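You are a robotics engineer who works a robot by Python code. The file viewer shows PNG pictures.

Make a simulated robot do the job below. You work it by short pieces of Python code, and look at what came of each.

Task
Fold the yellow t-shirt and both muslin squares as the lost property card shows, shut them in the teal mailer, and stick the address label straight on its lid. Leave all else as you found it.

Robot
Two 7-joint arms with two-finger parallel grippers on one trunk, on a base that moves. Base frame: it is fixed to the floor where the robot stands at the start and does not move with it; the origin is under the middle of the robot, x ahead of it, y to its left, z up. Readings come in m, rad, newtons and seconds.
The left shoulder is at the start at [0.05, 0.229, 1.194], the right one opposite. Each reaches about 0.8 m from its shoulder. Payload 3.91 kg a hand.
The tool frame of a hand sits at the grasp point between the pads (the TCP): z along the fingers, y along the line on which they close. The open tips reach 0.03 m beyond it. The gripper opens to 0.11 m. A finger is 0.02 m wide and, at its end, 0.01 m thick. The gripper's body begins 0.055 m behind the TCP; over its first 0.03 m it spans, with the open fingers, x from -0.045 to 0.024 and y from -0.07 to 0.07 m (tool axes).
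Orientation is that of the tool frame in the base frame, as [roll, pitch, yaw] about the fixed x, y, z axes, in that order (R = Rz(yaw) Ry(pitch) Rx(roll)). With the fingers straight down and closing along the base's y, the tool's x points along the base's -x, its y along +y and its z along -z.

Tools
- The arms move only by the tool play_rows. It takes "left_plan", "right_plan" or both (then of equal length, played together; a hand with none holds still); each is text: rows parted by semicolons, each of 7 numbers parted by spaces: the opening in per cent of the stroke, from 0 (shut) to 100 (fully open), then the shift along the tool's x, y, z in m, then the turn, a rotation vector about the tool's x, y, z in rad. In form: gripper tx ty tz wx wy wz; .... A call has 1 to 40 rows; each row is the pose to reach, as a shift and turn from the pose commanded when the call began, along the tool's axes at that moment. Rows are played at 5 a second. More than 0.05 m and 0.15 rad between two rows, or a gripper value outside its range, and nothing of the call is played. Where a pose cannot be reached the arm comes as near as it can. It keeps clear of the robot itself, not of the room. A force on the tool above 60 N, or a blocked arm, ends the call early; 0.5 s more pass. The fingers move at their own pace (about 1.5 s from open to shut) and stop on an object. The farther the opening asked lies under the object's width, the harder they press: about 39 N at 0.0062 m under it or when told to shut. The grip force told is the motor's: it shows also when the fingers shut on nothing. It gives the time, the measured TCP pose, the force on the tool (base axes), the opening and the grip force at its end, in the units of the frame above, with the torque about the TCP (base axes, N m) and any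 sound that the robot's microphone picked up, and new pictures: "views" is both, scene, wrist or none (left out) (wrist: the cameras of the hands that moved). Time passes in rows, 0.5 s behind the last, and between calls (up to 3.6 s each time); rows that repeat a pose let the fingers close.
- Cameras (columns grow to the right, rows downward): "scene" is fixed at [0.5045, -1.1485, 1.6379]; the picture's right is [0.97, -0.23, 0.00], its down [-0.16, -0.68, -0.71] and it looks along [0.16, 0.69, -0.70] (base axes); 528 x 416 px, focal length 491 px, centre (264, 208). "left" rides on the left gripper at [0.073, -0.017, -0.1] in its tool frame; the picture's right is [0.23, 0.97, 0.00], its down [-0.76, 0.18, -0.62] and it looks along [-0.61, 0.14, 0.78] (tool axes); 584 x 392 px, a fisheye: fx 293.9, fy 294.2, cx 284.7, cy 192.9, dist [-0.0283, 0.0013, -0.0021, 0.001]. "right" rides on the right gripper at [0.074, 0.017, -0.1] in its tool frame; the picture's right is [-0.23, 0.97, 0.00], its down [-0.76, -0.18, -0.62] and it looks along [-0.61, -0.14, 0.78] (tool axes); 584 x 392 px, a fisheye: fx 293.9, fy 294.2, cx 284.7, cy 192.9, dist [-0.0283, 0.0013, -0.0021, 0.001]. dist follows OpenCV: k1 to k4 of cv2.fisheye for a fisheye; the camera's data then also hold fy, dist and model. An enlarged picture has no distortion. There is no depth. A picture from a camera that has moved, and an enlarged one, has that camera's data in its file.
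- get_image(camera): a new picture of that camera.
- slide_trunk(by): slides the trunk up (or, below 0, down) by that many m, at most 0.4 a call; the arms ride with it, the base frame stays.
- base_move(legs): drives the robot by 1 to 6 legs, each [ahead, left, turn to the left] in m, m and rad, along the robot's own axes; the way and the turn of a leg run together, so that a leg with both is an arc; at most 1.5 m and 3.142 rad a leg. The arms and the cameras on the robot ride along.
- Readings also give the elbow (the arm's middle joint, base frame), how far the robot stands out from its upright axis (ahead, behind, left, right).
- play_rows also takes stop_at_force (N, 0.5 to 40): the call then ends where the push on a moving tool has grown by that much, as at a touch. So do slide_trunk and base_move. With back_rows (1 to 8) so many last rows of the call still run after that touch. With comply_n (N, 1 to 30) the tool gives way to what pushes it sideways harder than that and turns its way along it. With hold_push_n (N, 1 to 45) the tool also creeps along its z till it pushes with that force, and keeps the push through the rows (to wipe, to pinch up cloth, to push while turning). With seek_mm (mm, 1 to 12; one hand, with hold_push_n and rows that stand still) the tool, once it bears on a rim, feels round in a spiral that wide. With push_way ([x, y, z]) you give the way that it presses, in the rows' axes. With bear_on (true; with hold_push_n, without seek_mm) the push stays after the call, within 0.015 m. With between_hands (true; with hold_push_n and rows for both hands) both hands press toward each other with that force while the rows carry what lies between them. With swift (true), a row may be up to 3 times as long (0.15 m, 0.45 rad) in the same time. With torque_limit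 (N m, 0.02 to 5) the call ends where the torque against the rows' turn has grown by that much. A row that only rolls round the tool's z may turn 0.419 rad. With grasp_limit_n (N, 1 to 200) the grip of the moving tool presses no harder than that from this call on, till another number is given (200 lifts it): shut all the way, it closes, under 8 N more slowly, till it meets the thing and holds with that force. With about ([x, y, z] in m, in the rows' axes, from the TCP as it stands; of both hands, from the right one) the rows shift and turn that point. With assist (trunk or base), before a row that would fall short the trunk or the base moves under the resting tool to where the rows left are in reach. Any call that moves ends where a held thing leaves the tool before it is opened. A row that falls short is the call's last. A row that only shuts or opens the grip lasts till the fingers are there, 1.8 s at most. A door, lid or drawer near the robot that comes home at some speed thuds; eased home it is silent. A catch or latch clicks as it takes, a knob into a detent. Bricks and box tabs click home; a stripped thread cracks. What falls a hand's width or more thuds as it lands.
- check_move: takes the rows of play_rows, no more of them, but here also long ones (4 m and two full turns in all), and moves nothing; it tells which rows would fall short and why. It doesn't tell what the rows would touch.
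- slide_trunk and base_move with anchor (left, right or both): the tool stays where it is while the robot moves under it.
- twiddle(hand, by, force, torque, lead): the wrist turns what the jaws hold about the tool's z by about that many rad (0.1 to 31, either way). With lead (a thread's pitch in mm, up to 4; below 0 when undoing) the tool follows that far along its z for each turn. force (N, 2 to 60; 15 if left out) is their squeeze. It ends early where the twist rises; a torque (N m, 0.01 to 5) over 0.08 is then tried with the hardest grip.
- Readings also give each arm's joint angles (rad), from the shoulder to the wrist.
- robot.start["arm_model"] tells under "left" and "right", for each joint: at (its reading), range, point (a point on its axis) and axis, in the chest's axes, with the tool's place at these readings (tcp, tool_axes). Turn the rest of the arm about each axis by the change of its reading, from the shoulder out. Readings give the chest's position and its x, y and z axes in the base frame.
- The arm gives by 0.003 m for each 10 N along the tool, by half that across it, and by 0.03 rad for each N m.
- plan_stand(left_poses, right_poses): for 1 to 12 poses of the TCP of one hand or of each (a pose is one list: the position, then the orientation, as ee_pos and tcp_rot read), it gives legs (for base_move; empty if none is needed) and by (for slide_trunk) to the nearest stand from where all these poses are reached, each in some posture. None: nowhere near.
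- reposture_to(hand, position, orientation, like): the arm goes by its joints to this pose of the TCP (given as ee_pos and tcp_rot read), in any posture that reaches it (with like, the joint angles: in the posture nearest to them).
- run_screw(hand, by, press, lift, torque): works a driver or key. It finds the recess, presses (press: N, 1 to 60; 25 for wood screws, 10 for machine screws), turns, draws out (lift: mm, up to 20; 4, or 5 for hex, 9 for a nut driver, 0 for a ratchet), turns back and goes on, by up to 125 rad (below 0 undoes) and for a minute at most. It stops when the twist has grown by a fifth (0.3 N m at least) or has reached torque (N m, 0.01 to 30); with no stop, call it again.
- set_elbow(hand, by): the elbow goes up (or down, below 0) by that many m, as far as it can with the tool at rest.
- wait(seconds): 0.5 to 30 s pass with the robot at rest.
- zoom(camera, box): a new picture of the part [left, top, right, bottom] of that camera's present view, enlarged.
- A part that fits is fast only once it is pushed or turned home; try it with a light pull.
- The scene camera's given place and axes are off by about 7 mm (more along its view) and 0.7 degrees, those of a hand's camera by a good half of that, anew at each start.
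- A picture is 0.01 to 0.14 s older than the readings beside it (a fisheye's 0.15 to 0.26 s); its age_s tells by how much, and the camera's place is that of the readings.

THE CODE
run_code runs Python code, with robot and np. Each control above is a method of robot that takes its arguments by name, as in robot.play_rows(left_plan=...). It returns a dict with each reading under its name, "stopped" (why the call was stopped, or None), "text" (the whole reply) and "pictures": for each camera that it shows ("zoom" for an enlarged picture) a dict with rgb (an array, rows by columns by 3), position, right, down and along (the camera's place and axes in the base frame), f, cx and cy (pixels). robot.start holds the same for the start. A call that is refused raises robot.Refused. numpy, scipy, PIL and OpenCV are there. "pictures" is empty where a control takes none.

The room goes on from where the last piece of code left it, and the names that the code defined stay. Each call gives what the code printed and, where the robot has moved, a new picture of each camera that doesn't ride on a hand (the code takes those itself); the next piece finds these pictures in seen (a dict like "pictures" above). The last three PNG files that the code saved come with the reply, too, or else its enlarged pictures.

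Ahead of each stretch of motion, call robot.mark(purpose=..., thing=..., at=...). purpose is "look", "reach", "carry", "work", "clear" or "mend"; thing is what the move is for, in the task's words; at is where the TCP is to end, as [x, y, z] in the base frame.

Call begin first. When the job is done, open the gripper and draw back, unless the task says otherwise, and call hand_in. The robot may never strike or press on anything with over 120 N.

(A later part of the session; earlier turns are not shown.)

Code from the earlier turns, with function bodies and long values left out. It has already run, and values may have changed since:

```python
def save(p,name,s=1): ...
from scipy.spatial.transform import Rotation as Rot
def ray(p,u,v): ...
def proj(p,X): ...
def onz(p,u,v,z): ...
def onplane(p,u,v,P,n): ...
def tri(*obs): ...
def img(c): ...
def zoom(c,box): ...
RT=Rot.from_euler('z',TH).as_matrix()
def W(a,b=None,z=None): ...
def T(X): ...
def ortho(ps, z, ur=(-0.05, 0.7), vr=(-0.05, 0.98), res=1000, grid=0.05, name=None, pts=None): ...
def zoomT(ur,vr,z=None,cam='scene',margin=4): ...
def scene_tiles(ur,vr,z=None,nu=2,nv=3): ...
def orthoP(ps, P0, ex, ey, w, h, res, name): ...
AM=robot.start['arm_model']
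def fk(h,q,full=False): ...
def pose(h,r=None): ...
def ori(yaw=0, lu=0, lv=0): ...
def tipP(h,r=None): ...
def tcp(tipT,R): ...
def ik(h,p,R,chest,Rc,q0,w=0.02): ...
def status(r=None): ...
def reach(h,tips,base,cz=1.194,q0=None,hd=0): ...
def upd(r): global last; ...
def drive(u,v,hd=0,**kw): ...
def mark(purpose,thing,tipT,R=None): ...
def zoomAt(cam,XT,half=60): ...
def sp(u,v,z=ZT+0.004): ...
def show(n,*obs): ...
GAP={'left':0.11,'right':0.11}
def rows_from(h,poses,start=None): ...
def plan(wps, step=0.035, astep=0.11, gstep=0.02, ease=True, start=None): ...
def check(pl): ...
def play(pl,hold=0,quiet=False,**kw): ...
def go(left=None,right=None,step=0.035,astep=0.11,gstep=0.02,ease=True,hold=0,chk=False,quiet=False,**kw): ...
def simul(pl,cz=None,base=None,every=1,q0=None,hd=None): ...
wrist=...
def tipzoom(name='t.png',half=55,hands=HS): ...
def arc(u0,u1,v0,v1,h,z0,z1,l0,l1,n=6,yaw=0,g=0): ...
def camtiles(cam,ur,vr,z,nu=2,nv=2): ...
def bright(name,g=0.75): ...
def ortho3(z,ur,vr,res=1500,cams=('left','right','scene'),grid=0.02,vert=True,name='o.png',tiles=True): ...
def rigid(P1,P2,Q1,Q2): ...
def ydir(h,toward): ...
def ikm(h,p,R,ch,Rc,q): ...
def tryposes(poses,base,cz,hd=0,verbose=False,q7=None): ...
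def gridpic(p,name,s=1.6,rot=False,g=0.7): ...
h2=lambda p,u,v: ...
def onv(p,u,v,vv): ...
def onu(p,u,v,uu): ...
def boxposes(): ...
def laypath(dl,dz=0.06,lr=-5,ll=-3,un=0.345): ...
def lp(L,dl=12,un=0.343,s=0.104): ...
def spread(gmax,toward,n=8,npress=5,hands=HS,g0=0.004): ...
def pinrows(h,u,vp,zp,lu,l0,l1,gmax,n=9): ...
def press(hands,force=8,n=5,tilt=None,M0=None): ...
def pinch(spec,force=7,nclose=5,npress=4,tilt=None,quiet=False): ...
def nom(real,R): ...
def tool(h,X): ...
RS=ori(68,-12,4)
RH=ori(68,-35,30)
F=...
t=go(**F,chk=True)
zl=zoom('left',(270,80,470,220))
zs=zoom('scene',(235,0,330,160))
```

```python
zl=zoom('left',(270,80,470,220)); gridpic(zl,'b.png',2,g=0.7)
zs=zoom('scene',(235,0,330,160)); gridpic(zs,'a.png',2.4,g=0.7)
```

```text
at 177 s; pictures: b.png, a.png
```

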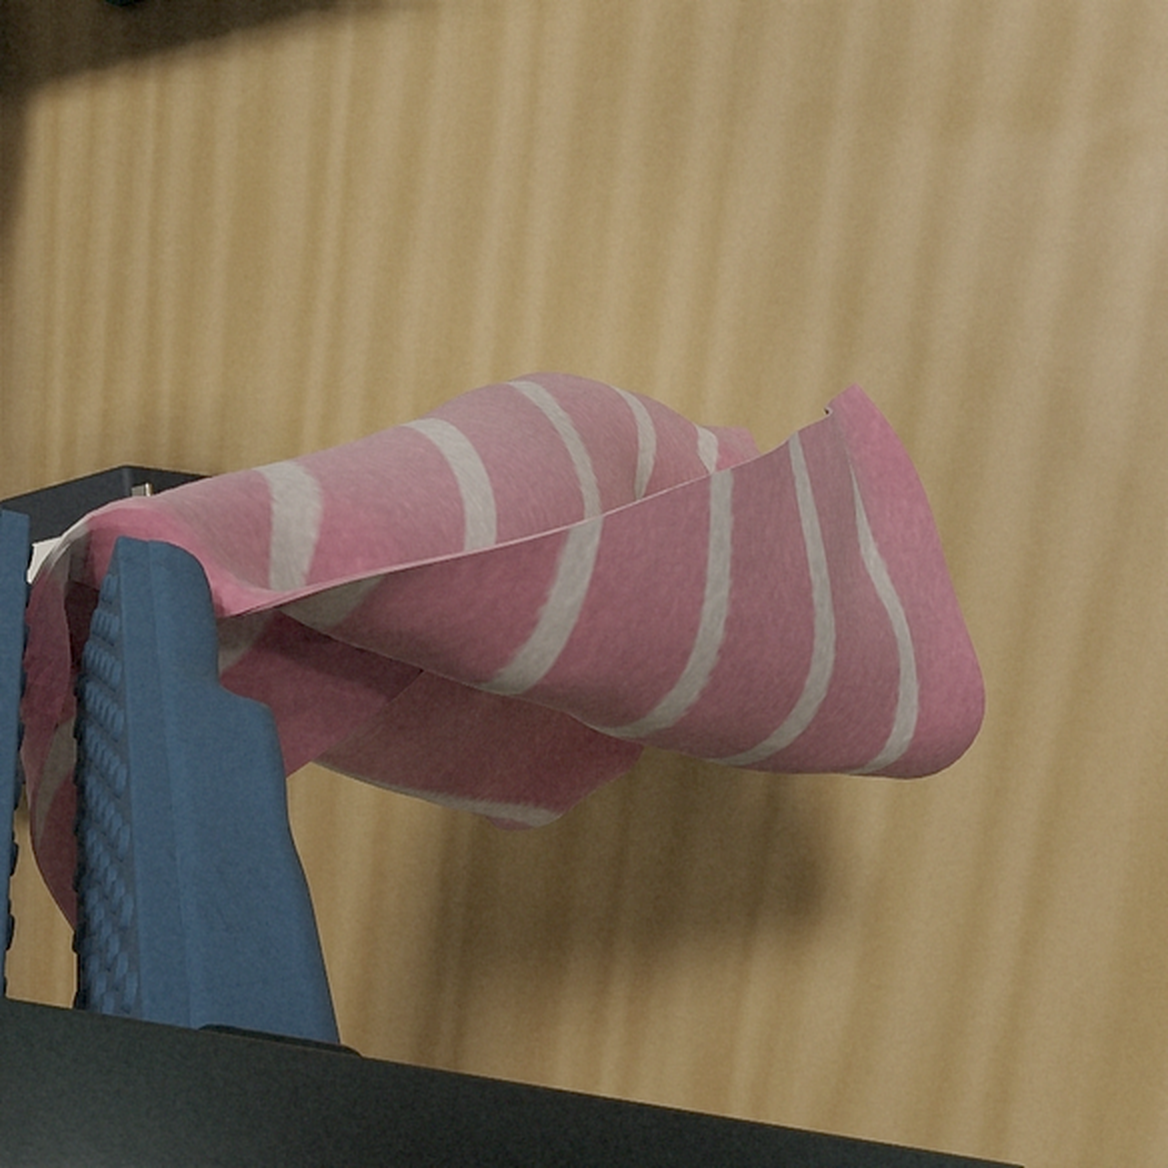

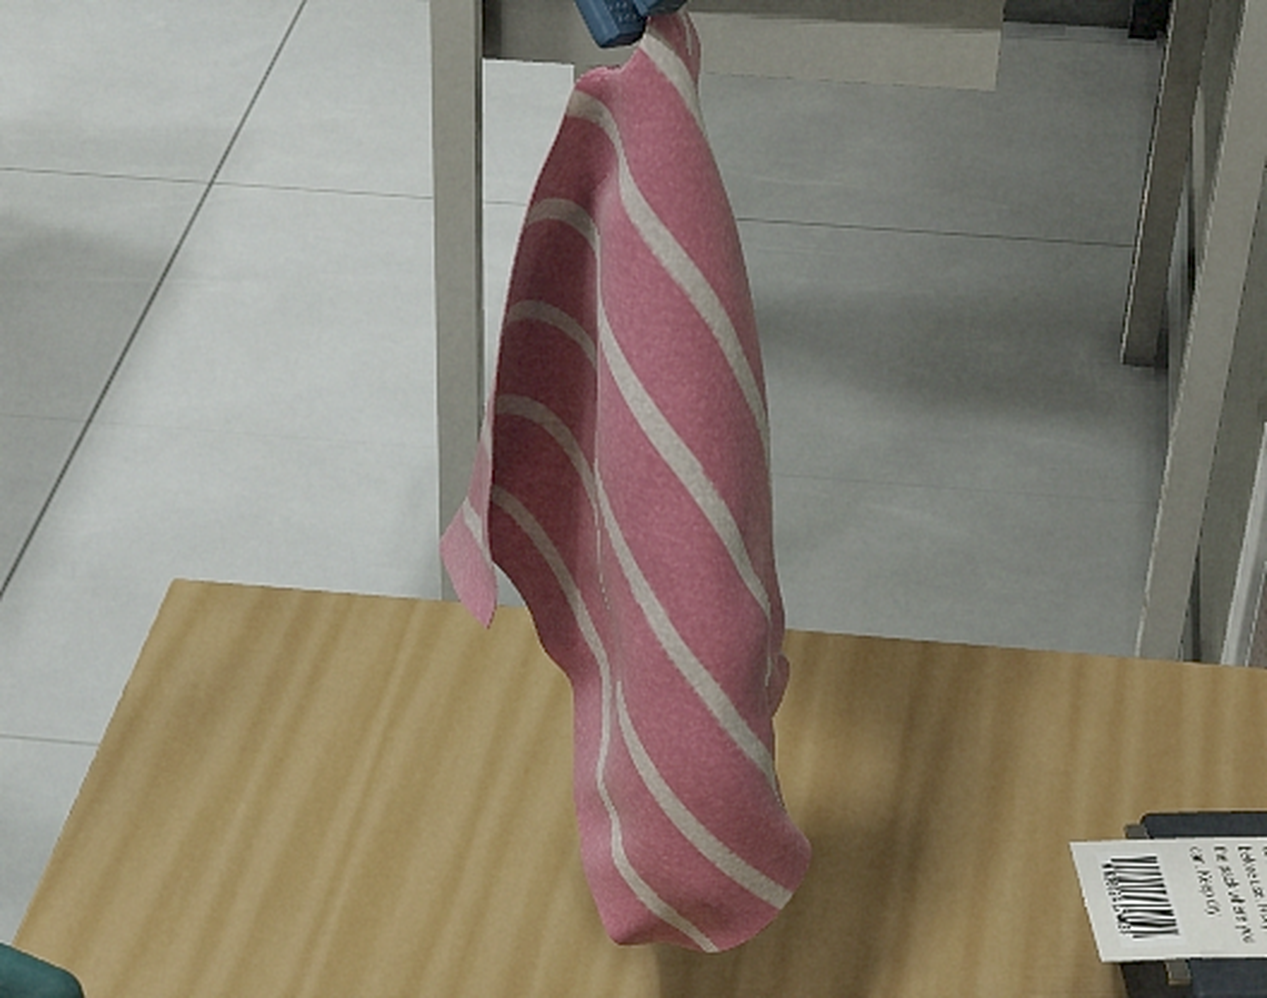

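```python
status()
```

```text
left tip [0.2592 0.6023 1.2435] z [ 0.54 -0.47 -0.7 ] x [-0.45 -0.86  0.23] gap 0.008 grip 24.1 F [ 0.6 -0.7 -0.2] 
    q [ 1.88  0.88 -1.4   2.06 -1.61  1.14 -0.67] elb [0.031 0.973 1.312]
right tip [0.1506 0.1353 1.0599] z [ 0.09  0.14 -0.99] x [-0.91  0.42 -0.02] gap 0.0416 grip 0.1 F [0.3 0.1 0.3] 
    q [ 1.64  1.53 -1.53  2.03 -1.44  1.52 -2.21] elb [-0.141 -0.02   1.247]
base [-0.2206  0.5157] -0.2 chest z 1.2437 t 168.8 stopped None
at 177 s; pictures: none, as the robot has not moved
```

```python
PS=img('scene'); save(PS,'s.png',2.2)
wrist('w.png',1.5,rot=False)
zs=zoomAt('scene',W(0.24,0.6,1.08),55); save(zs,'zs.png',2.2); print(zs['rgb'].shape)
```

```text
Traceback (most recent call last):
  File "code86", line 3, in <module>
    zs=zoomAt('scene',W(0.24,0.6,1.08),55); save(zs,'zs.png',2.2); print(zs['rgb'].shape)
  File "code12", line 6, in zoomAt
    return zoom(cam,[int(max(0,c[0]-half)),int(max(0,c[1]-half)),int(min(w,c[0]+half)),int(min(h,c[1]+half))])
  File "code3", line 36, in zoom
    def zoom(c,box): return robot.zoom(camera=c,box=list(box))['pictures']['zoom']
                            ~~~~~~~~~~^^^^^^^^^^^^^^^^^^^^^^^^
Refused: 616 is not a number from 0 to 528
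at 177 s; pictures: s.png, w.png
```

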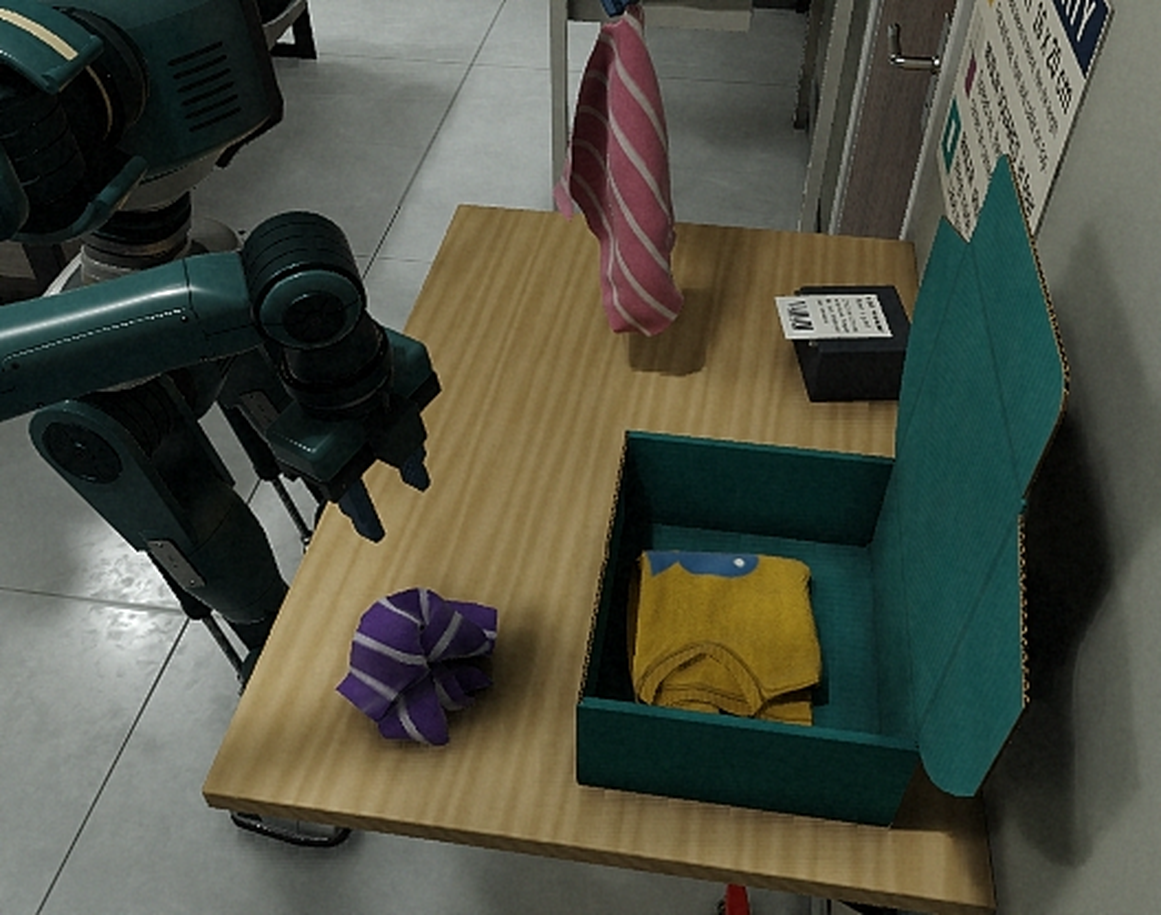

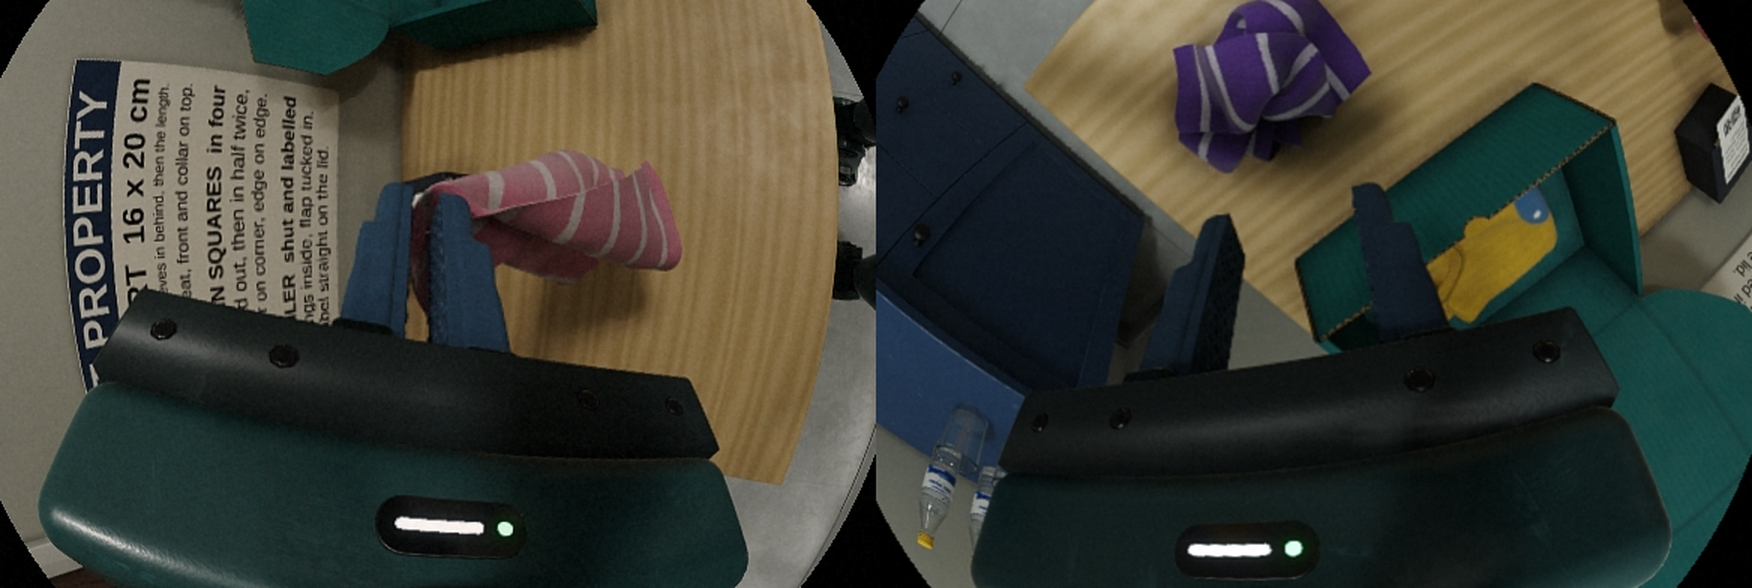

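```python
zs=zoom('scene',[210,0,350,160]); gridpic(zs,'zs.png',2.4); print(zs['rgb'].shape)
zl=zoom('left',[260,70,480,220]); gridpic(zl,'zl.png',2); print(zl['rgb'].shape)
```

```text
(416, 528, 3)
(584, 584, 3)
at 177 s; pictures: zs.png, zl.png
```

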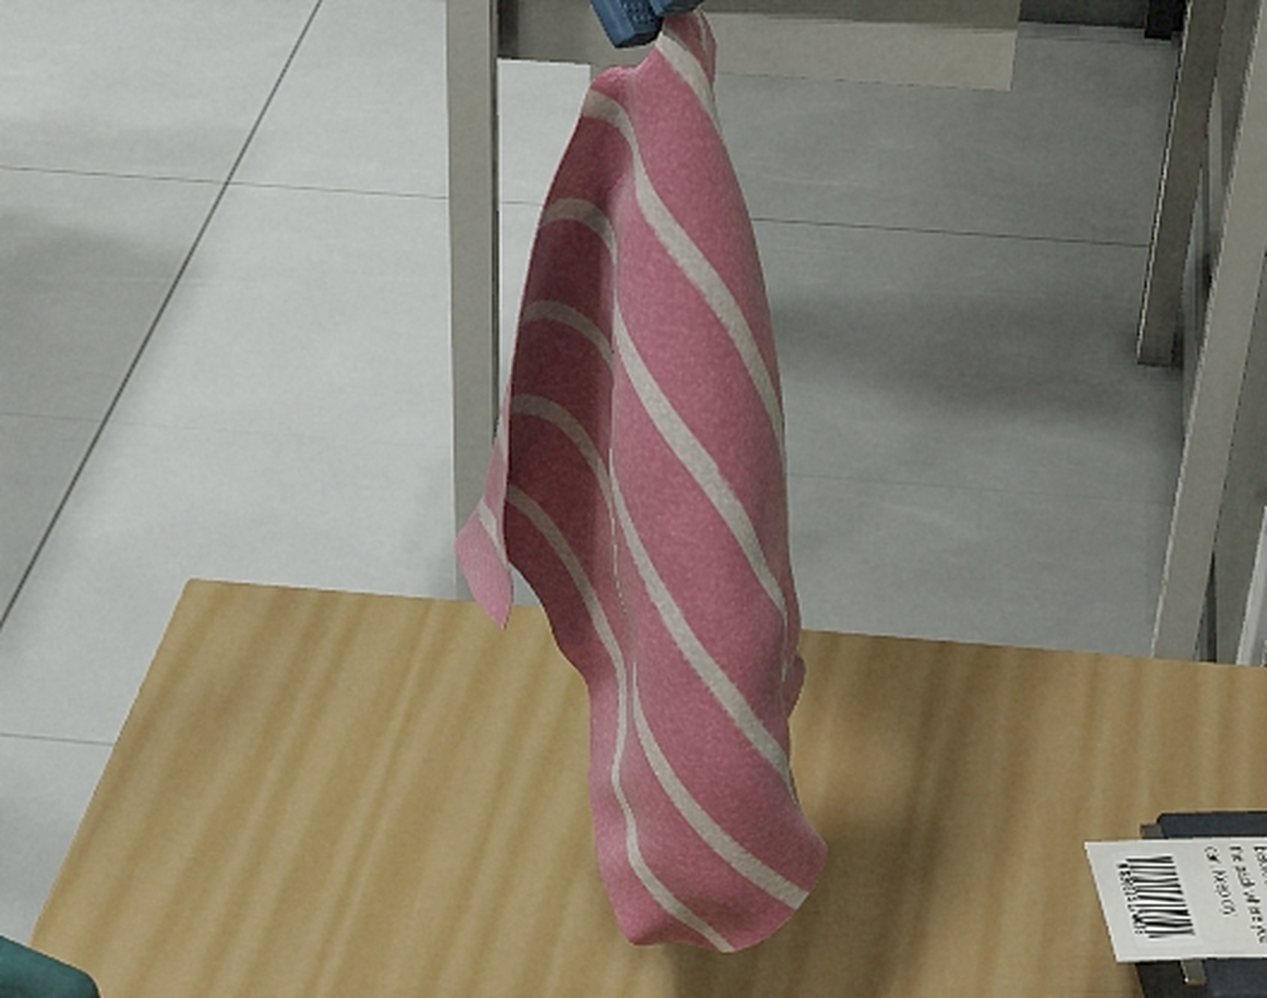

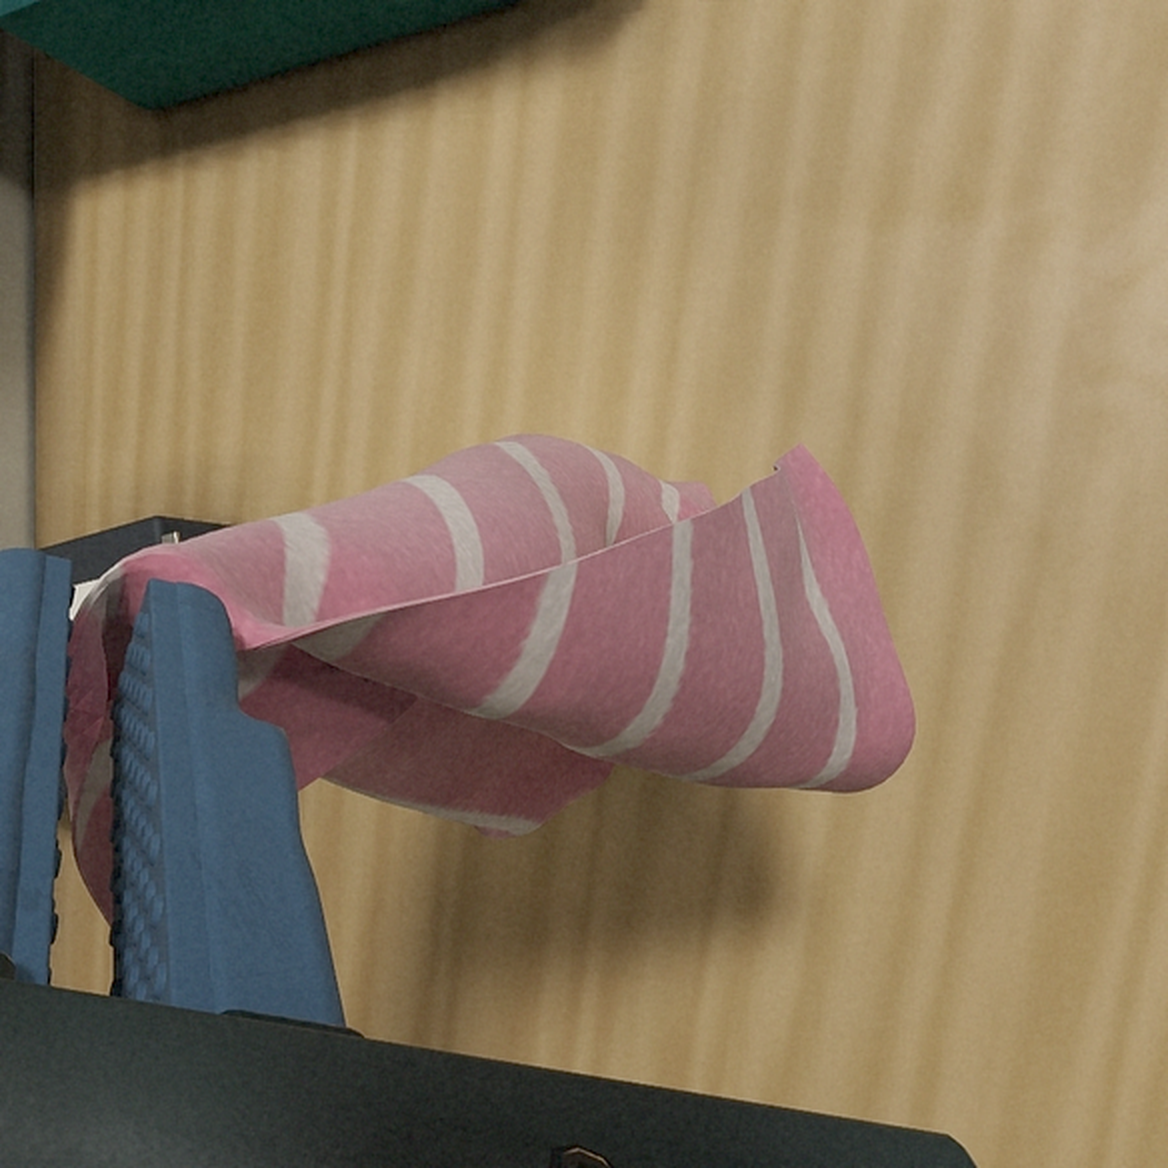

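```python
S=lambda u,v:(zs,u/2.4,v/2.4); L=lambda u,v:(zl,u/2,v/2)
show('C',S(503,628),L(800,444))
show('st1',S(503,545),L(790,472))
show('st2',S(506,445),L(747,490))
show('st3',S(510,402),L(683,522))
show('st3b',S(522,312),L(683,522))
show('st4',S(522,312),L(567,565))
show('bend',S(456,545),L(912,730))
show('bend2',S(480,510),L(848,740))
show('low',S(632,944),L(705,483))
print(zs['position'],T(zs['position']),T(zl['position']))
```

```text
C [0.2189 0.553  1.0385] [0.0016, 0.0016]
st1 [0.2167 0.5623 1.0662] [0.0006, 0.0006]
st2 [0.2174 0.5689 1.1017] [0.0009, 0.0009]
st3 [0.2213 0.5747 1.1161] [0.0043, 0.0043]
st3b [0.2197 0.5783 1.1459] [0.0011, 0.0011]
st4 [0.228  0.5825 1.1475] [0.0081, 0.0081]
bend [0.1911 0.6167 1.032 ] [0.0012, 0.0012]
bend2 [0.2009 0.6185 1.0466] [0.0021, 0.0021]
low [0.2683 0.5467 0.9062] [0.0008, 0.0008]
[ 0.5045 -1.1485  1.6379] [ 0.3631 -0.3846  1.6379] [0.1678 0.595  1.3633]
at 177 s; pictures: none, as the robot has not moved
```

```python
print(AM['right']['range'])
for R_,nm in ((ori(-90,0,-90),'a'),(Rot.from_euler('z',-15,degrees=True).as_matrix()@ori(-90,0,-90),'b'),(Rot.from_euler('z',10,degrees=True).as_matrix()@ori(-90,0,-85),'c')):
    print(nm,(RT.T@R_).round(2).T)
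    d=RT.T@R_[:,2]
    w=[((0.18,0.33,1.06),ori(-60,-3,-50),0.04),(np.array([0.215,0.562,1.048])-0.07*d,R_,0.04),((0.215,0.562,1.048),R_,0.04)]
    go(right=w,chk=True)
    simul(plan({'right':w}),every=6)
```

```text
[[-1.15192, 2.96706], [-0.40143, 2.56563], [-2.56563, 2.56563], [0.03491, 2.51327], [-2.86234, 2.86234], [-2.00713, 2.00713], [-3.00197, 3.00197]]
a [[-0.  0.  1.]
 [ 1.  0.  0.]
 [ 0.  1. -0.]]
21 rows: every row is in reach
right 0 [0.152 0.145 1.06 ] err 0.000 0.00 [ 1.64  1.51 -1.53  2.02 -1.41  1.51 -2.17] elb [-0.14 -0.02  1.25]
right 6 [0.17  0.272 1.06 ] err 0.000 0.00 [ 1.54  1.37 -1.56  1.97 -1.03  1.2  -1.82] elb [-0.09 -0.01  1.24]
right 12 [0.196 0.387 1.056] err 0.000 0.00 [ 1.31  1.16 -1.55  1.86 -0.59  0.87 -1.78] elb [-0.04  0.01  1.21]
right 18 [0.215 0.515 1.048] err 0.000 0.00 [ 0.99  0.81 -1.42  1.69 -0.17  0.7  -1.91] elb [0.02 0.08 1.12]
right 20 [0.215 0.562 1.048] err 0.000 0.00 [ 1.    0.69 -1.44  1.68 -0.18  0.6  -1.9 ] elb [0.04 0.11 1.11]
b [[-0.    0.    1.  ]
 [ 0.97 -0.26  0.  ]
 [ 0.26  0.97 -0.  ]]
21 rows: every row is in reach
right 0 [0.152 0.146 1.06 ] err 0.000 0.00 [ 1.64  1.51 -1.53  2.02 -1.4   1.51 -2.17] elb [-0.14 -0.02  1.25]
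right 6 [0.173 0.278 1.06 ] err 0.000 0.00 [ 1.53  1.36 -1.56  1.96 -1.02  1.18 -1.8 ] elb [-0.09 -0.01  1.24]
right 12 [0.186 0.391 1.056] err 0.000 0.00 [ 1.28  1.24 -1.56  1.98 -0.59  0.71 -1.76] elb [-0.06  0.    1.21]
right 18 [0.201 0.515 1.048] err 0.000 0.00 [ 0.79  0.9  -1.29  1.96 -0.12  0.31 -2.04] elb [-0.02  0.06  1.1 ]
right 20 [0.215 0.562 1.048] err 0.000 0.00 [ 0.85  0.75 -1.34  1.9  -0.13  0.22 -2.03] elb [0.01 0.09 1.09]
c [[-0.02  0.09  1.  ]
 [ 0.98  0.17  0.  ]
 [-0.17  0.98 -0.09]]
20 rows: every row is in reach
right 0 [0.151 0.145 1.06 ] err 0.000 0.00 [ 1.64  1.52 -1.53  2.02 -1.4   1.51 -2.17] elb [-0.14 -0.02  1.25]
right 6 [0.169 0.271 1.06 ] err 0.000 0.00 [ 1.54  1.38 -1.56  1.97 -1.02  1.2  -1.82] elb [-0.09 -0.01  1.24]
right 12 [0.203 0.396 1.059] err 0.000 0.00 [ 1.33  1.09 -1.55  1.78 -0.58  0.96 -1.75] elb [-0.02  0.02  1.21]
right 18 [0.219 0.546 1.05 ] err 0.000 0.00 [ 1.13  0.66 -1.49  1.54 -0.29  0.85 -1.76] elb [0.06 0.11 1.13]
right 19 [0.215 0.562 1.048] err 0.000 0.00 [ 1.12  0.63 -1.49  1.55 -0.29  0.81 -1.76] elb [0.06 0.12 1.13]
at 177 s; pictures: scene
```

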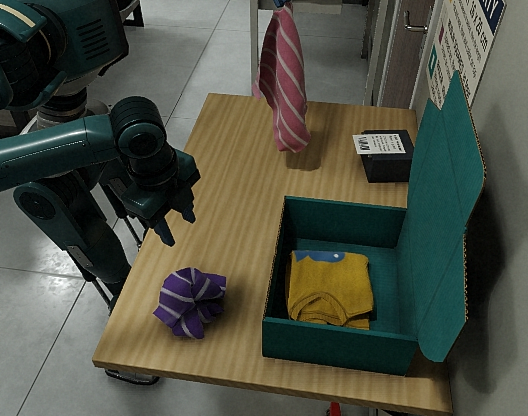

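```python
RC=Rot.from_euler('z',5,degrees=True).as_matrix()@ori(-90,0,-88)
mark('reach','pink muslin square corner',(0.215,0.563,1.048),RC)
r=go(right=[((0.185,0.34,1.06),ori(-62,-2,-52),0.04),((0.219,0.50,1.05),RC,0.04)],step=0.04,astep=0.13)
zr=zoomAt('right',(0.217,0.56,1.05),80); gridpic(zr,'zr.png',1.7)
zs=zoom('scene',[210,0,350,160]); gridpic(zs,'zs.png',2.4)
zl=zoom('left',[260,70,480,220]); gridpic(zl,'zl.png',2)
```

```text
right joints allow a turn about the tool's z of: [5.585, -1.745]
left tip [0.2591 0.6015 1.2445] z [ 0.55 -0.47 -0.69] x [-0.45 -0.86  0.23] gap 0.008 grip 23.8 F [ 0.7 -0.9 -0.1] 
    q [ 1.88  0.89 -1.4   2.06 -1.61  1.13 -0.66] elb [0.031 0.973 1.312]
right tip [0.2193 0.4998 1.0496] z [-0.09  1.   -0.03] x [0.   0.03 1.  ] gap 0.0416 grip 0.0 F [2.2 0.5 5.2] 
    q [ 1.07  0.8  -1.47  1.61 -0.18  0.84 -1.86] elb [0.03  0.08  1.136]
base [-0.2206  0.5157] -0.2 chest z 1.2444 t 180.9 stopped None
at 181 s; pictures: scene, zr.png, zs.png, zl.png
```

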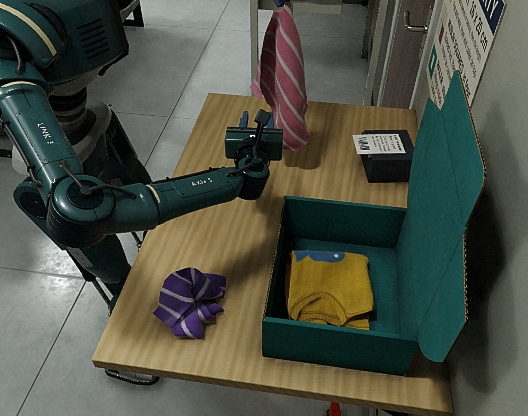

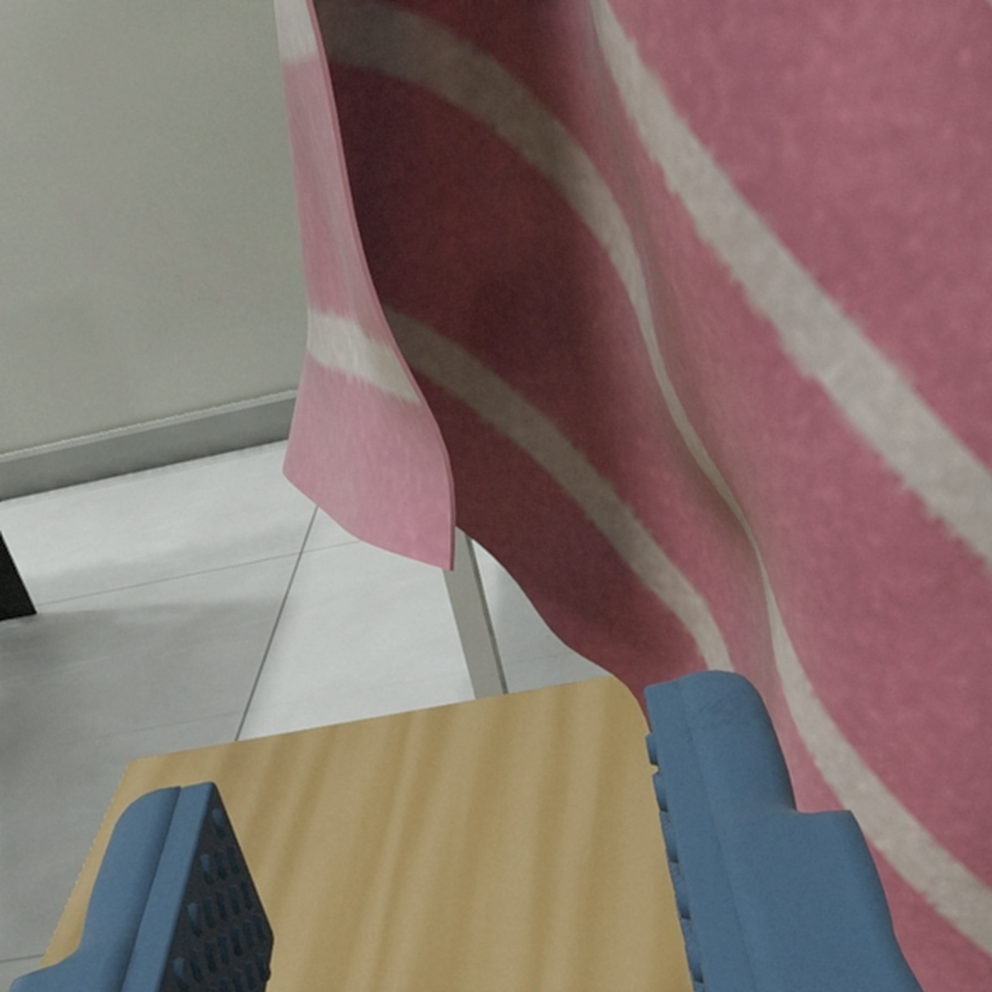

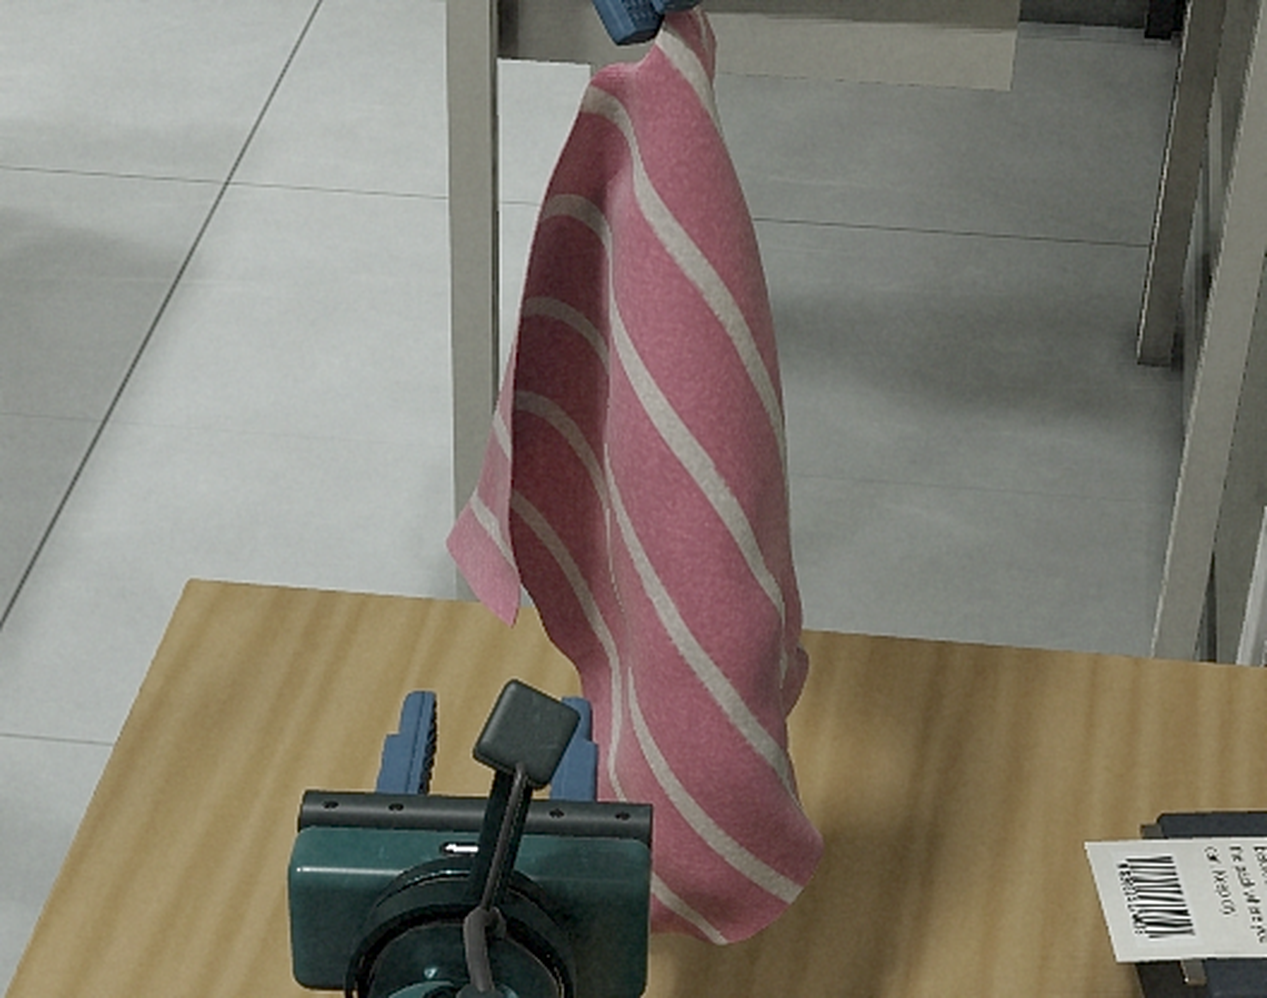

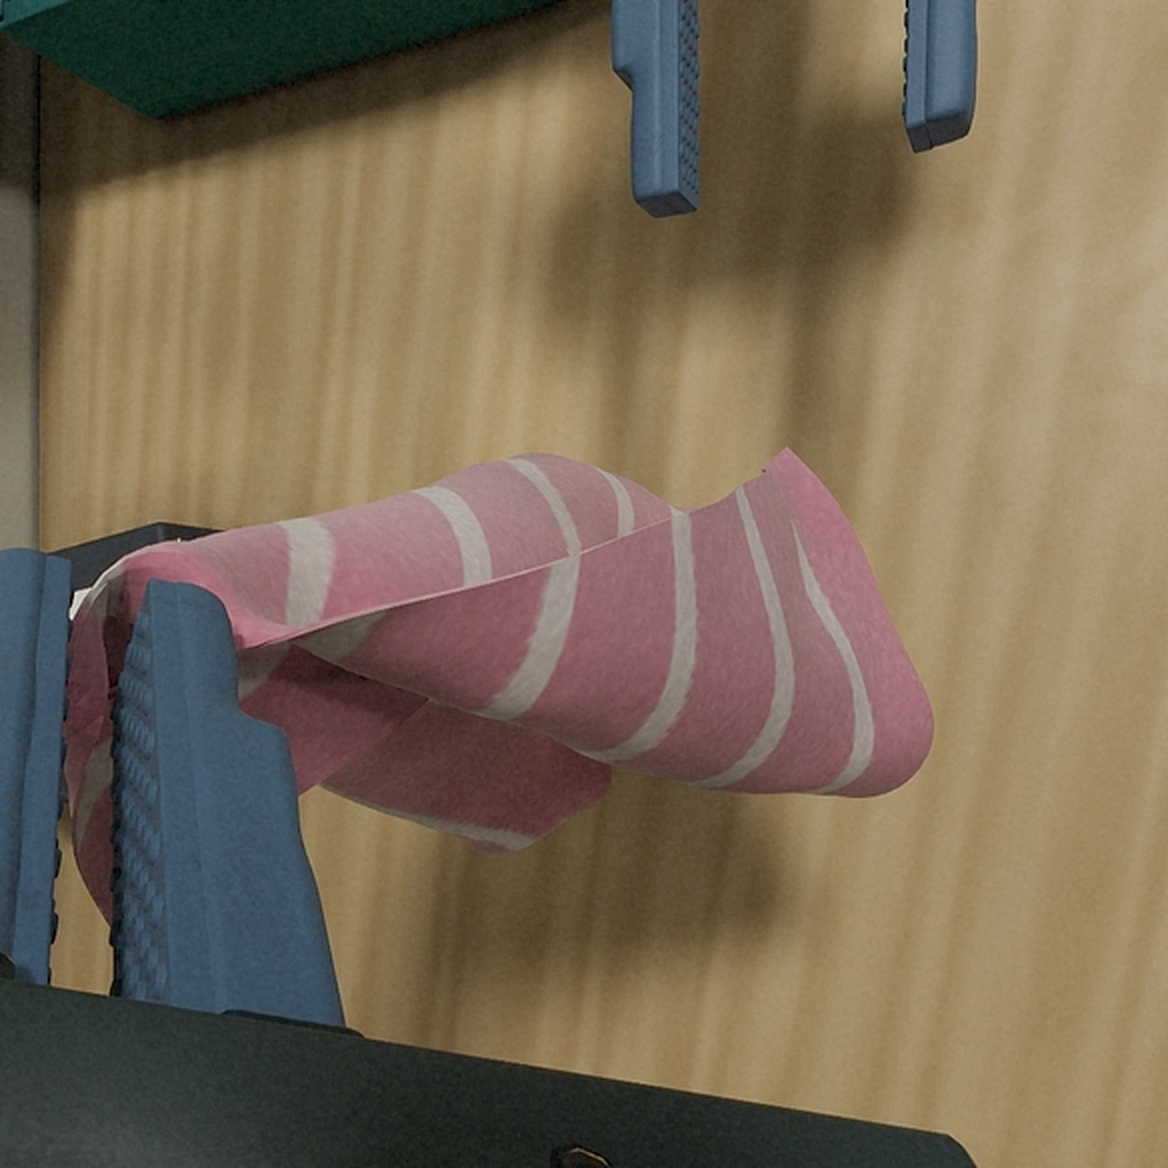

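```python
S=lambda u,v:(zs,u/2.4,v/2.4); L=lambda u,v:(zl,u/2,v/2); Rr_=lambda u,v:(zr,u/1.7,v/1.7)
show('C SL',S(513,626),L(787,447)); show('C RL',Rr_(452,569),L(787,447)); show('C RS',Rr_(452,569),S(513,626))
show('st1 RL',Rr_(420,403),L(775,470))
show('bend',Rr_(283,472),S(447,540),L(933,725))
show('tipnear',S(424,692),L(935,135),Rr_(195,785))
show('tipfar',S(577,699),L(668,205),Rr_(690,675))
```

```text
C SL [0.2223 0.5516 1.0404] [0.0011, 0.0011]
C RL [0.2171 0.5528 1.0542] [0.004, 0.004]
C RS [0.2291 0.4837 1.0826] [0.0024, 0.0024]
st1 RL [0.2163 0.5599 1.0719] [0.0034, 0.0034]
bend [0.1852 0.6101 1.0449] [0.0079, 0.007, 0.004]
tipnear [0.1985 0.4938 1.0556] [0.0063, 0.0027, 0.0066]
tipfar [0.248  0.4987 1.0551] [0.0076, 0.0024, 0.0084]
at 181 s; pictures: none, as the robot has not moved
```

```python
a,_=tri(S(424,692),L(935,135)); b,_=tri(S(577,699),L(668,205)); c,_=tri(S(513,626),L(787,447))
print(T(a),T(b),T(c))
m=(T(a)+T(b))/2; p,R=pose('right'); real=T(p+0.039*R[:,2]+0.006*R[:,0]); print(m,real,'C corr',T(c)+real-m)
Cc=T(c)+real-m
print(proj(zr,W(Cc))*1.7, proj(zr,W(real))*1.7)
for vv in (0.55,0.555,0.56,0.565,0.57): print(onv(zr,452/1.7,569/1.7,vv))
```

```text
[0.2002 0.4932 1.0488] [0.2518 0.4972 1.0482] [0.2223 0.5516 1.0404]
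[0.226  0.4952 1.0485] [0.2185 0.5089 1.0553] C corr [0.2147 0.5653 1.0473]
[483.7491 568.3924] [459.3971 725.704 ]
[0.2136 0.55   1.0544]
[0.2126 0.555  1.0523]
[0.2116 0.56   1.0503]
[0.2107 0.565  1.0482]
[0.2097 0.57   1.0461]
at 181 s; pictures: none, as the robot has not moved
```

```python
r=go(right=[((0.208,0.574,1.056),RC,0.034)],step=0.025,quiet=True)
r=go(right=[((0.208,0.574,1.056),RC,0.0)],gstep=0.04,hold=1)
zr=zoomAt('right',tipP('right'),70); gridpic(zr,'zr.png',1.5)
zs=zoom('scene',[210,0,350,160]); gridpic(zs,'zs.png',2)
zl=zoom('left',[260,70,480,220]); gridpic(zl,'zl.png',1.6)
```

```text
right joints allow a turn about the tool's z of: [5.585, -1.745]
left tip [0.2593 0.6017 1.2442] z [ 0.55 -0.47 -0.69] x [-0.45 -0.86  0.23] gap 0.008 grip 24.0 F [ 0.7 -0.8 -0.2] 
    q [ 1.88  0.88 -1.4   2.06 -1.61  1.14 -0.66] elb [0.031 0.973 1.311]
right tip [0.2086 0.574  1.0563] z [-0.09  1.   -0.04] x [-0.    0.04  1.  ] gap 0.0018 grip 35.7 F [2.4 0.5 5.2] 
    q [ 1.11  0.65 -1.51  1.65 -0.2   0.65 -1.84] elb [0.058 0.115 1.129]
base [-0.2206  0.5157] -0.2 chest z 1.2437 t 183.0 stopped None
at 183 s; pictures: scene, zr.png, zs.png, zl.png
```

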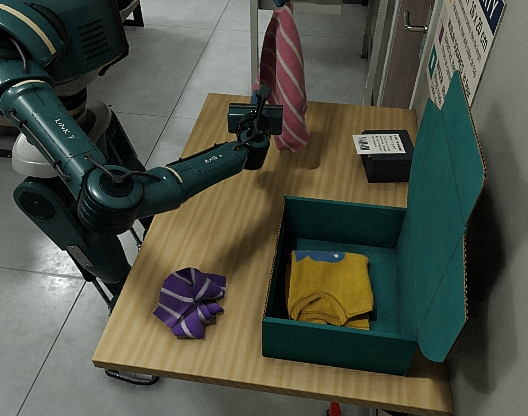

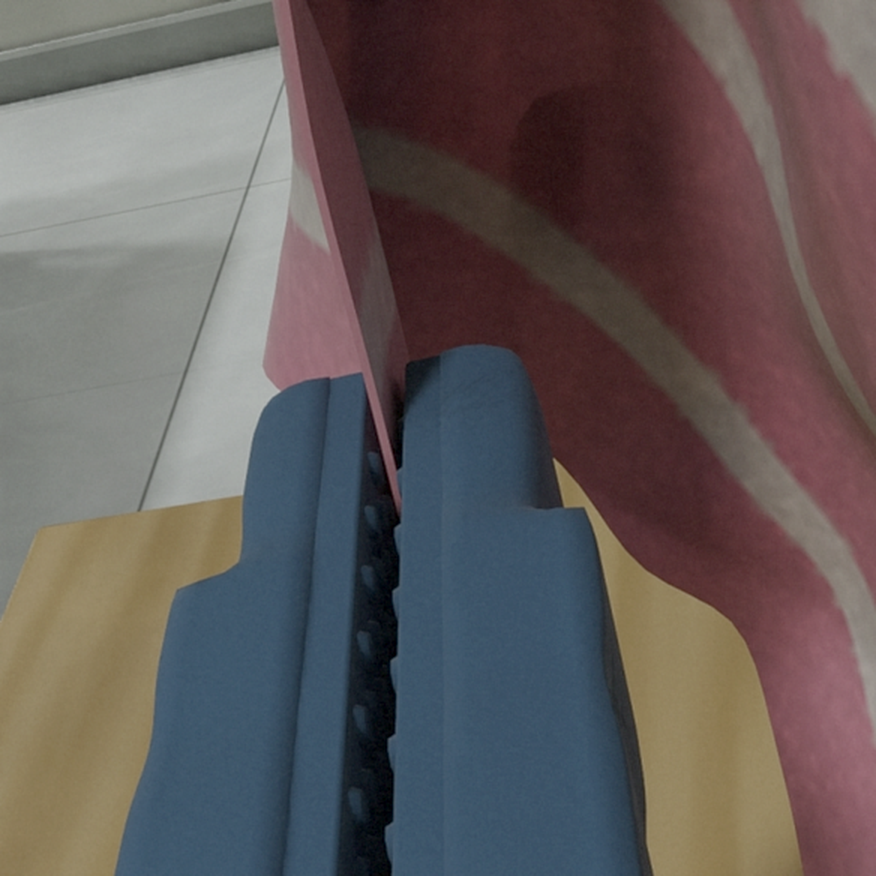

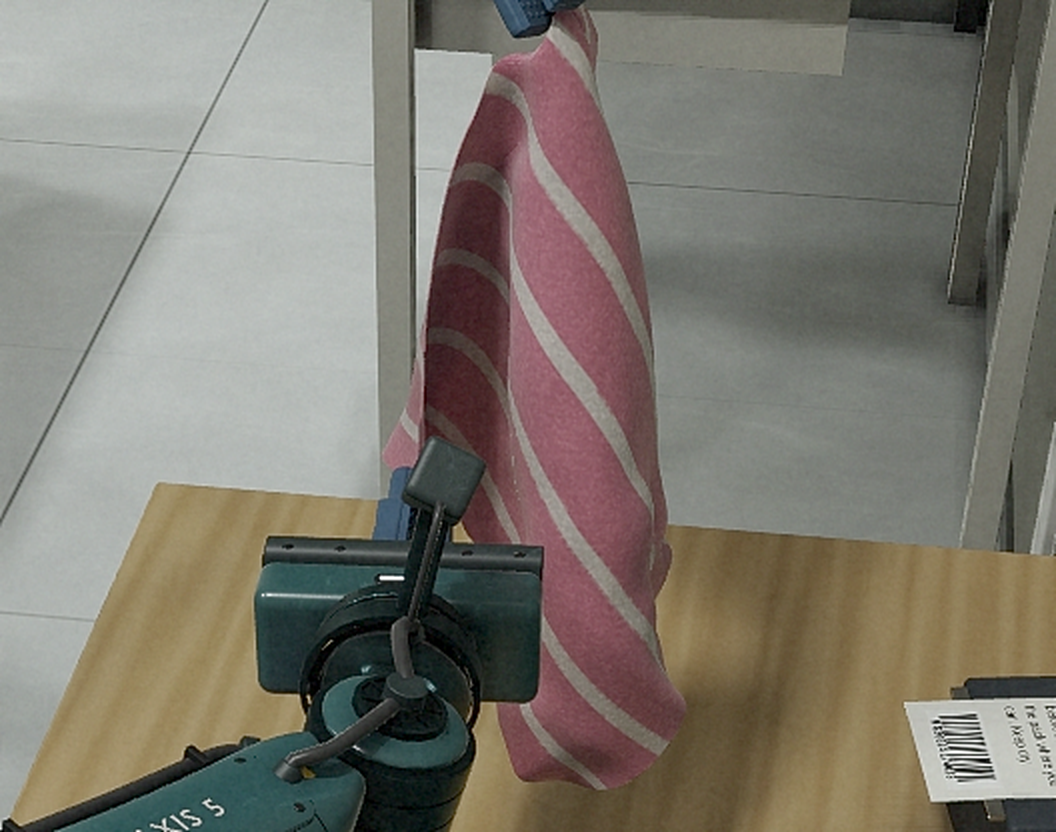

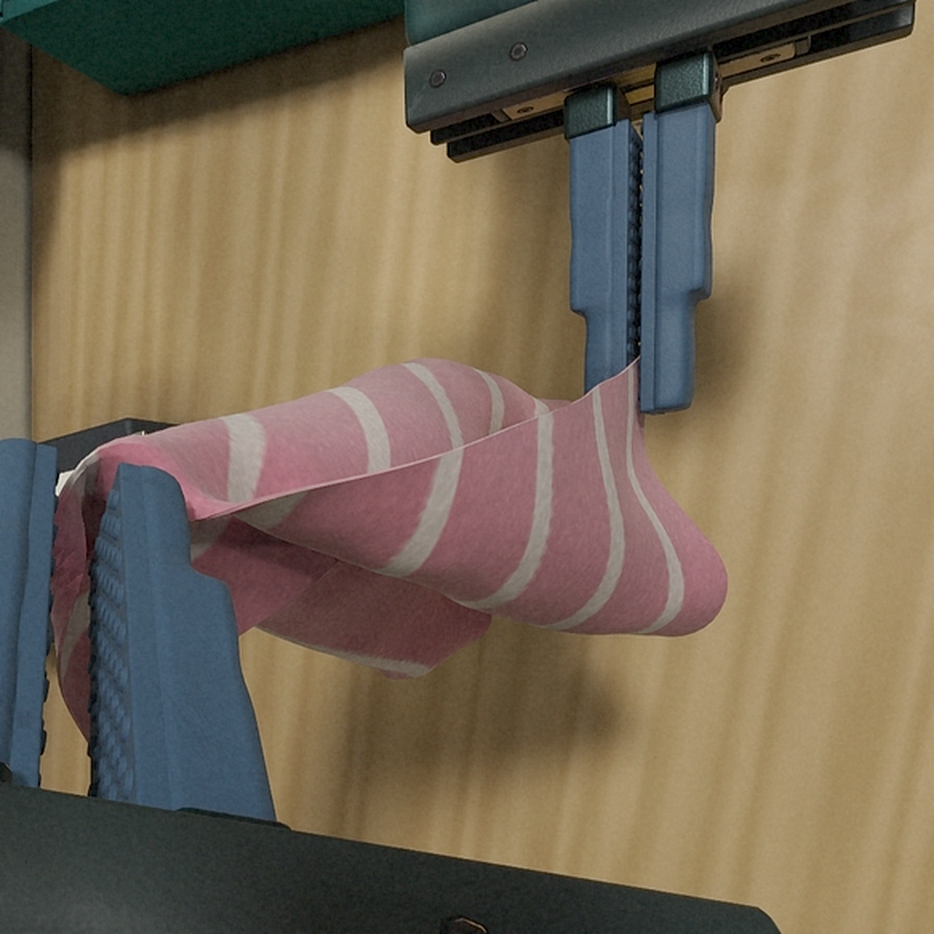

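```python
wr=[((0.208,0.51,1.13),ori(-88,0,-65),0),((0.208,0.48,1.23),ori(-90,0,-35),0),((0.208,0.50,1.285),ori(-90,0,-18),0)]
wl=[((0.245,0.64,1.25),ori(72,-28,36),None),((0.23,0.665,1.23),ori(78,-18,44),None),((0.22,0.655,1.17),ori(84,-8,55),None)]
print(GAP)
go(left=wl,right=wr,chk=True)
pl=plan({'left':wl,'right':wr}); simul(pl,every=4)
print([round(float(np.linalg.norm((a[0]+.03*a[1][:,2])-(b[0]+.03*b[1][:,2]))),3) for a,b in zip(pl['left'],pl['right'])])
q=reach('right',[((0.208,0.52,1.30),ori(-90,0,l)) for l in (-18,0,15,30)],(-0.22,0.516),1.244)
q=reach('left',[((0.21,0.72,1.05),ori(90,0,90)),((0.21,0.6,1.03),ori(90,0,90))],(-0.22,0.516),1.244)
```

```text
{'left': np.float64(0.0), 'right': np.float64(0.0)}
13 rows: every row is in reach
left 0 [0.257 0.607 1.246] err 0.000 0.00 [ 1.88  0.91 -1.39  2.06 -1.58  1.14 -0.68] elb [0.03 0.98 1.31]
left 4 [0.243 0.643 1.25 ] err 0.000 0.00 [ 1.83  1.04 -1.32  2.02 -1.33  1.14 -0.81] elb [-0.    1.    1.29]
left 8 [0.231 0.665 1.233] err 0.000 0.00 [ 1.74  1.13 -1.3   1.97 -1.11  1.13 -0.91] elb [-0.02  1.02  1.27]
left 12 [0.22  0.655 1.17 ] err 0.000 0.00 [ 1.51  1.18 -1.34  1.94 -0.88  1.   -1.05] elb [-0.03  1.02  1.24]
right 0 [0.208 0.564 1.065] err 0.000 0.00 [ 1.17  0.7  -1.55  1.7  -0.22  0.62 -1.78] elb [0.06 0.1  1.15]
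right 4 [0.208 0.506 1.14 ] err 0.000 0.00 [ 1.85  0.85 -1.92  1.93 -0.48  0.58 -1.18] elb [0.04 0.07 1.3 ]
right 8 [0.208 0.48  1.222] err 0.000 0.00 [ 2.32  0.66 -2.05  1.79 -0.57  0.97 -0.77] elb [0.02 0.11 1.41]
right 12 [0.208 0.5   1.285] err 0.000 0.00 [ 2.47  0.35 -2.04  1.48 -0.55  1.34 -0.66] elb [0.02 0.2  1.47]
[0.192, 0.187, 0.183, 0.182, 0.18, 0.18, 0.182, 0.184, 0.186, 0.186, 0.185, 0.189, 0.193]
right [0.208 0.52  1.3  ] err 0.0000 0.000 [ 2.43  0.31 -1.93  1.41 -0.6   1.4  -0.59] elb [0.03 0.21 1.47]
right [0.208 0.52  1.3  ] err 0.0000 0.000 [ 2.46  0.08 -1.99  1.22 -0.65  1.65 -0.59] elb [0.03 0.28 1.48]
right [0.208 0.52  1.3  ] err 0.0000 0.000 [ 2.46 -0.11 -2.05  1.06 -0.7   1.85 -0.63] elb [0.03 0.34 1.48]
right [0.208 0.52  1.3  ] err 0.0000 0.000 [ 2.49 -0.32 -2.24  0.9  -0.67  1.99 -0.76] elb [0.02 0.4  1.47]
left [0.21 0.72 1.05] err 0.0000 0.000 [ 0.74  1.14 -1.08  1.52 -0.21  1.24 -1.88] elb [-0.06  1.02  1.14]
left [0.21 0.6  1.03] err 0.0000 0.000 [ 0.75  0.94 -1.15  1.65 -0.31  0.93 -1.85] elb [-0.03  0.99  1.11]
at 183 s; pictures: scene
```

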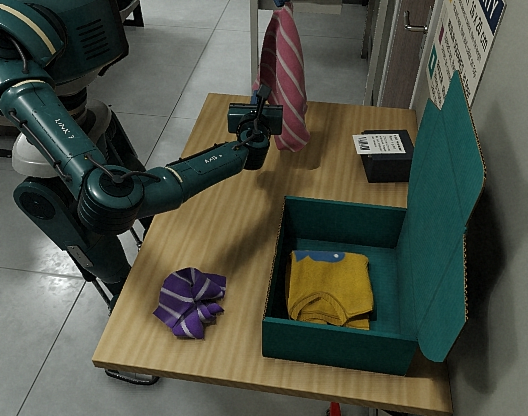

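```python
mark('work','pink muslin square: spread out by its corners',(0.208,0.50,1.285),ori(-90,0,-18))
r=go(left=wl,right=wr)
PS=img('scene'); zs=zoom('scene',[190,0,370,160]); gridpic(zs,'zs.png',2)
wrist('w.png',1.5,rot=False); bright('w.png')
```

```text
left joints allow a turn about the tool's z of: [2.094, -4.538]
right joints allow a turn about the tool's z of: [4.014, -2.618]
left tip [0.2196 0.6554 1.17  ] z [ 0.12 -0.82 -0.57] x [-0.16 -0.58  0.8 ] gap 0.0084 grip 25.5 F [ 1.6 -0.3  0.7] 
    q [ 1.49  1.18 -1.31  1.94 -0.89  1.   -1.04] elb [-0.033  1.025  1.238]
right tip [0.2068 0.4993 1.2849] z [-0.    0.31 -0.95] x [0.   0.95 0.31] gap 0.0018 grip 39.4 F [0.5 0.3 0.8] 
    q [ 2.49  0.34 -2.07  1.48 -0.52  1.33 -0.67] elb [0.015 0.201 1.475]
base [-0.2206  0.5157] -0.2 chest z 1.2437 t 186.2 stopped None
at 188 s; pictures: scene, zs.png, w.png
```

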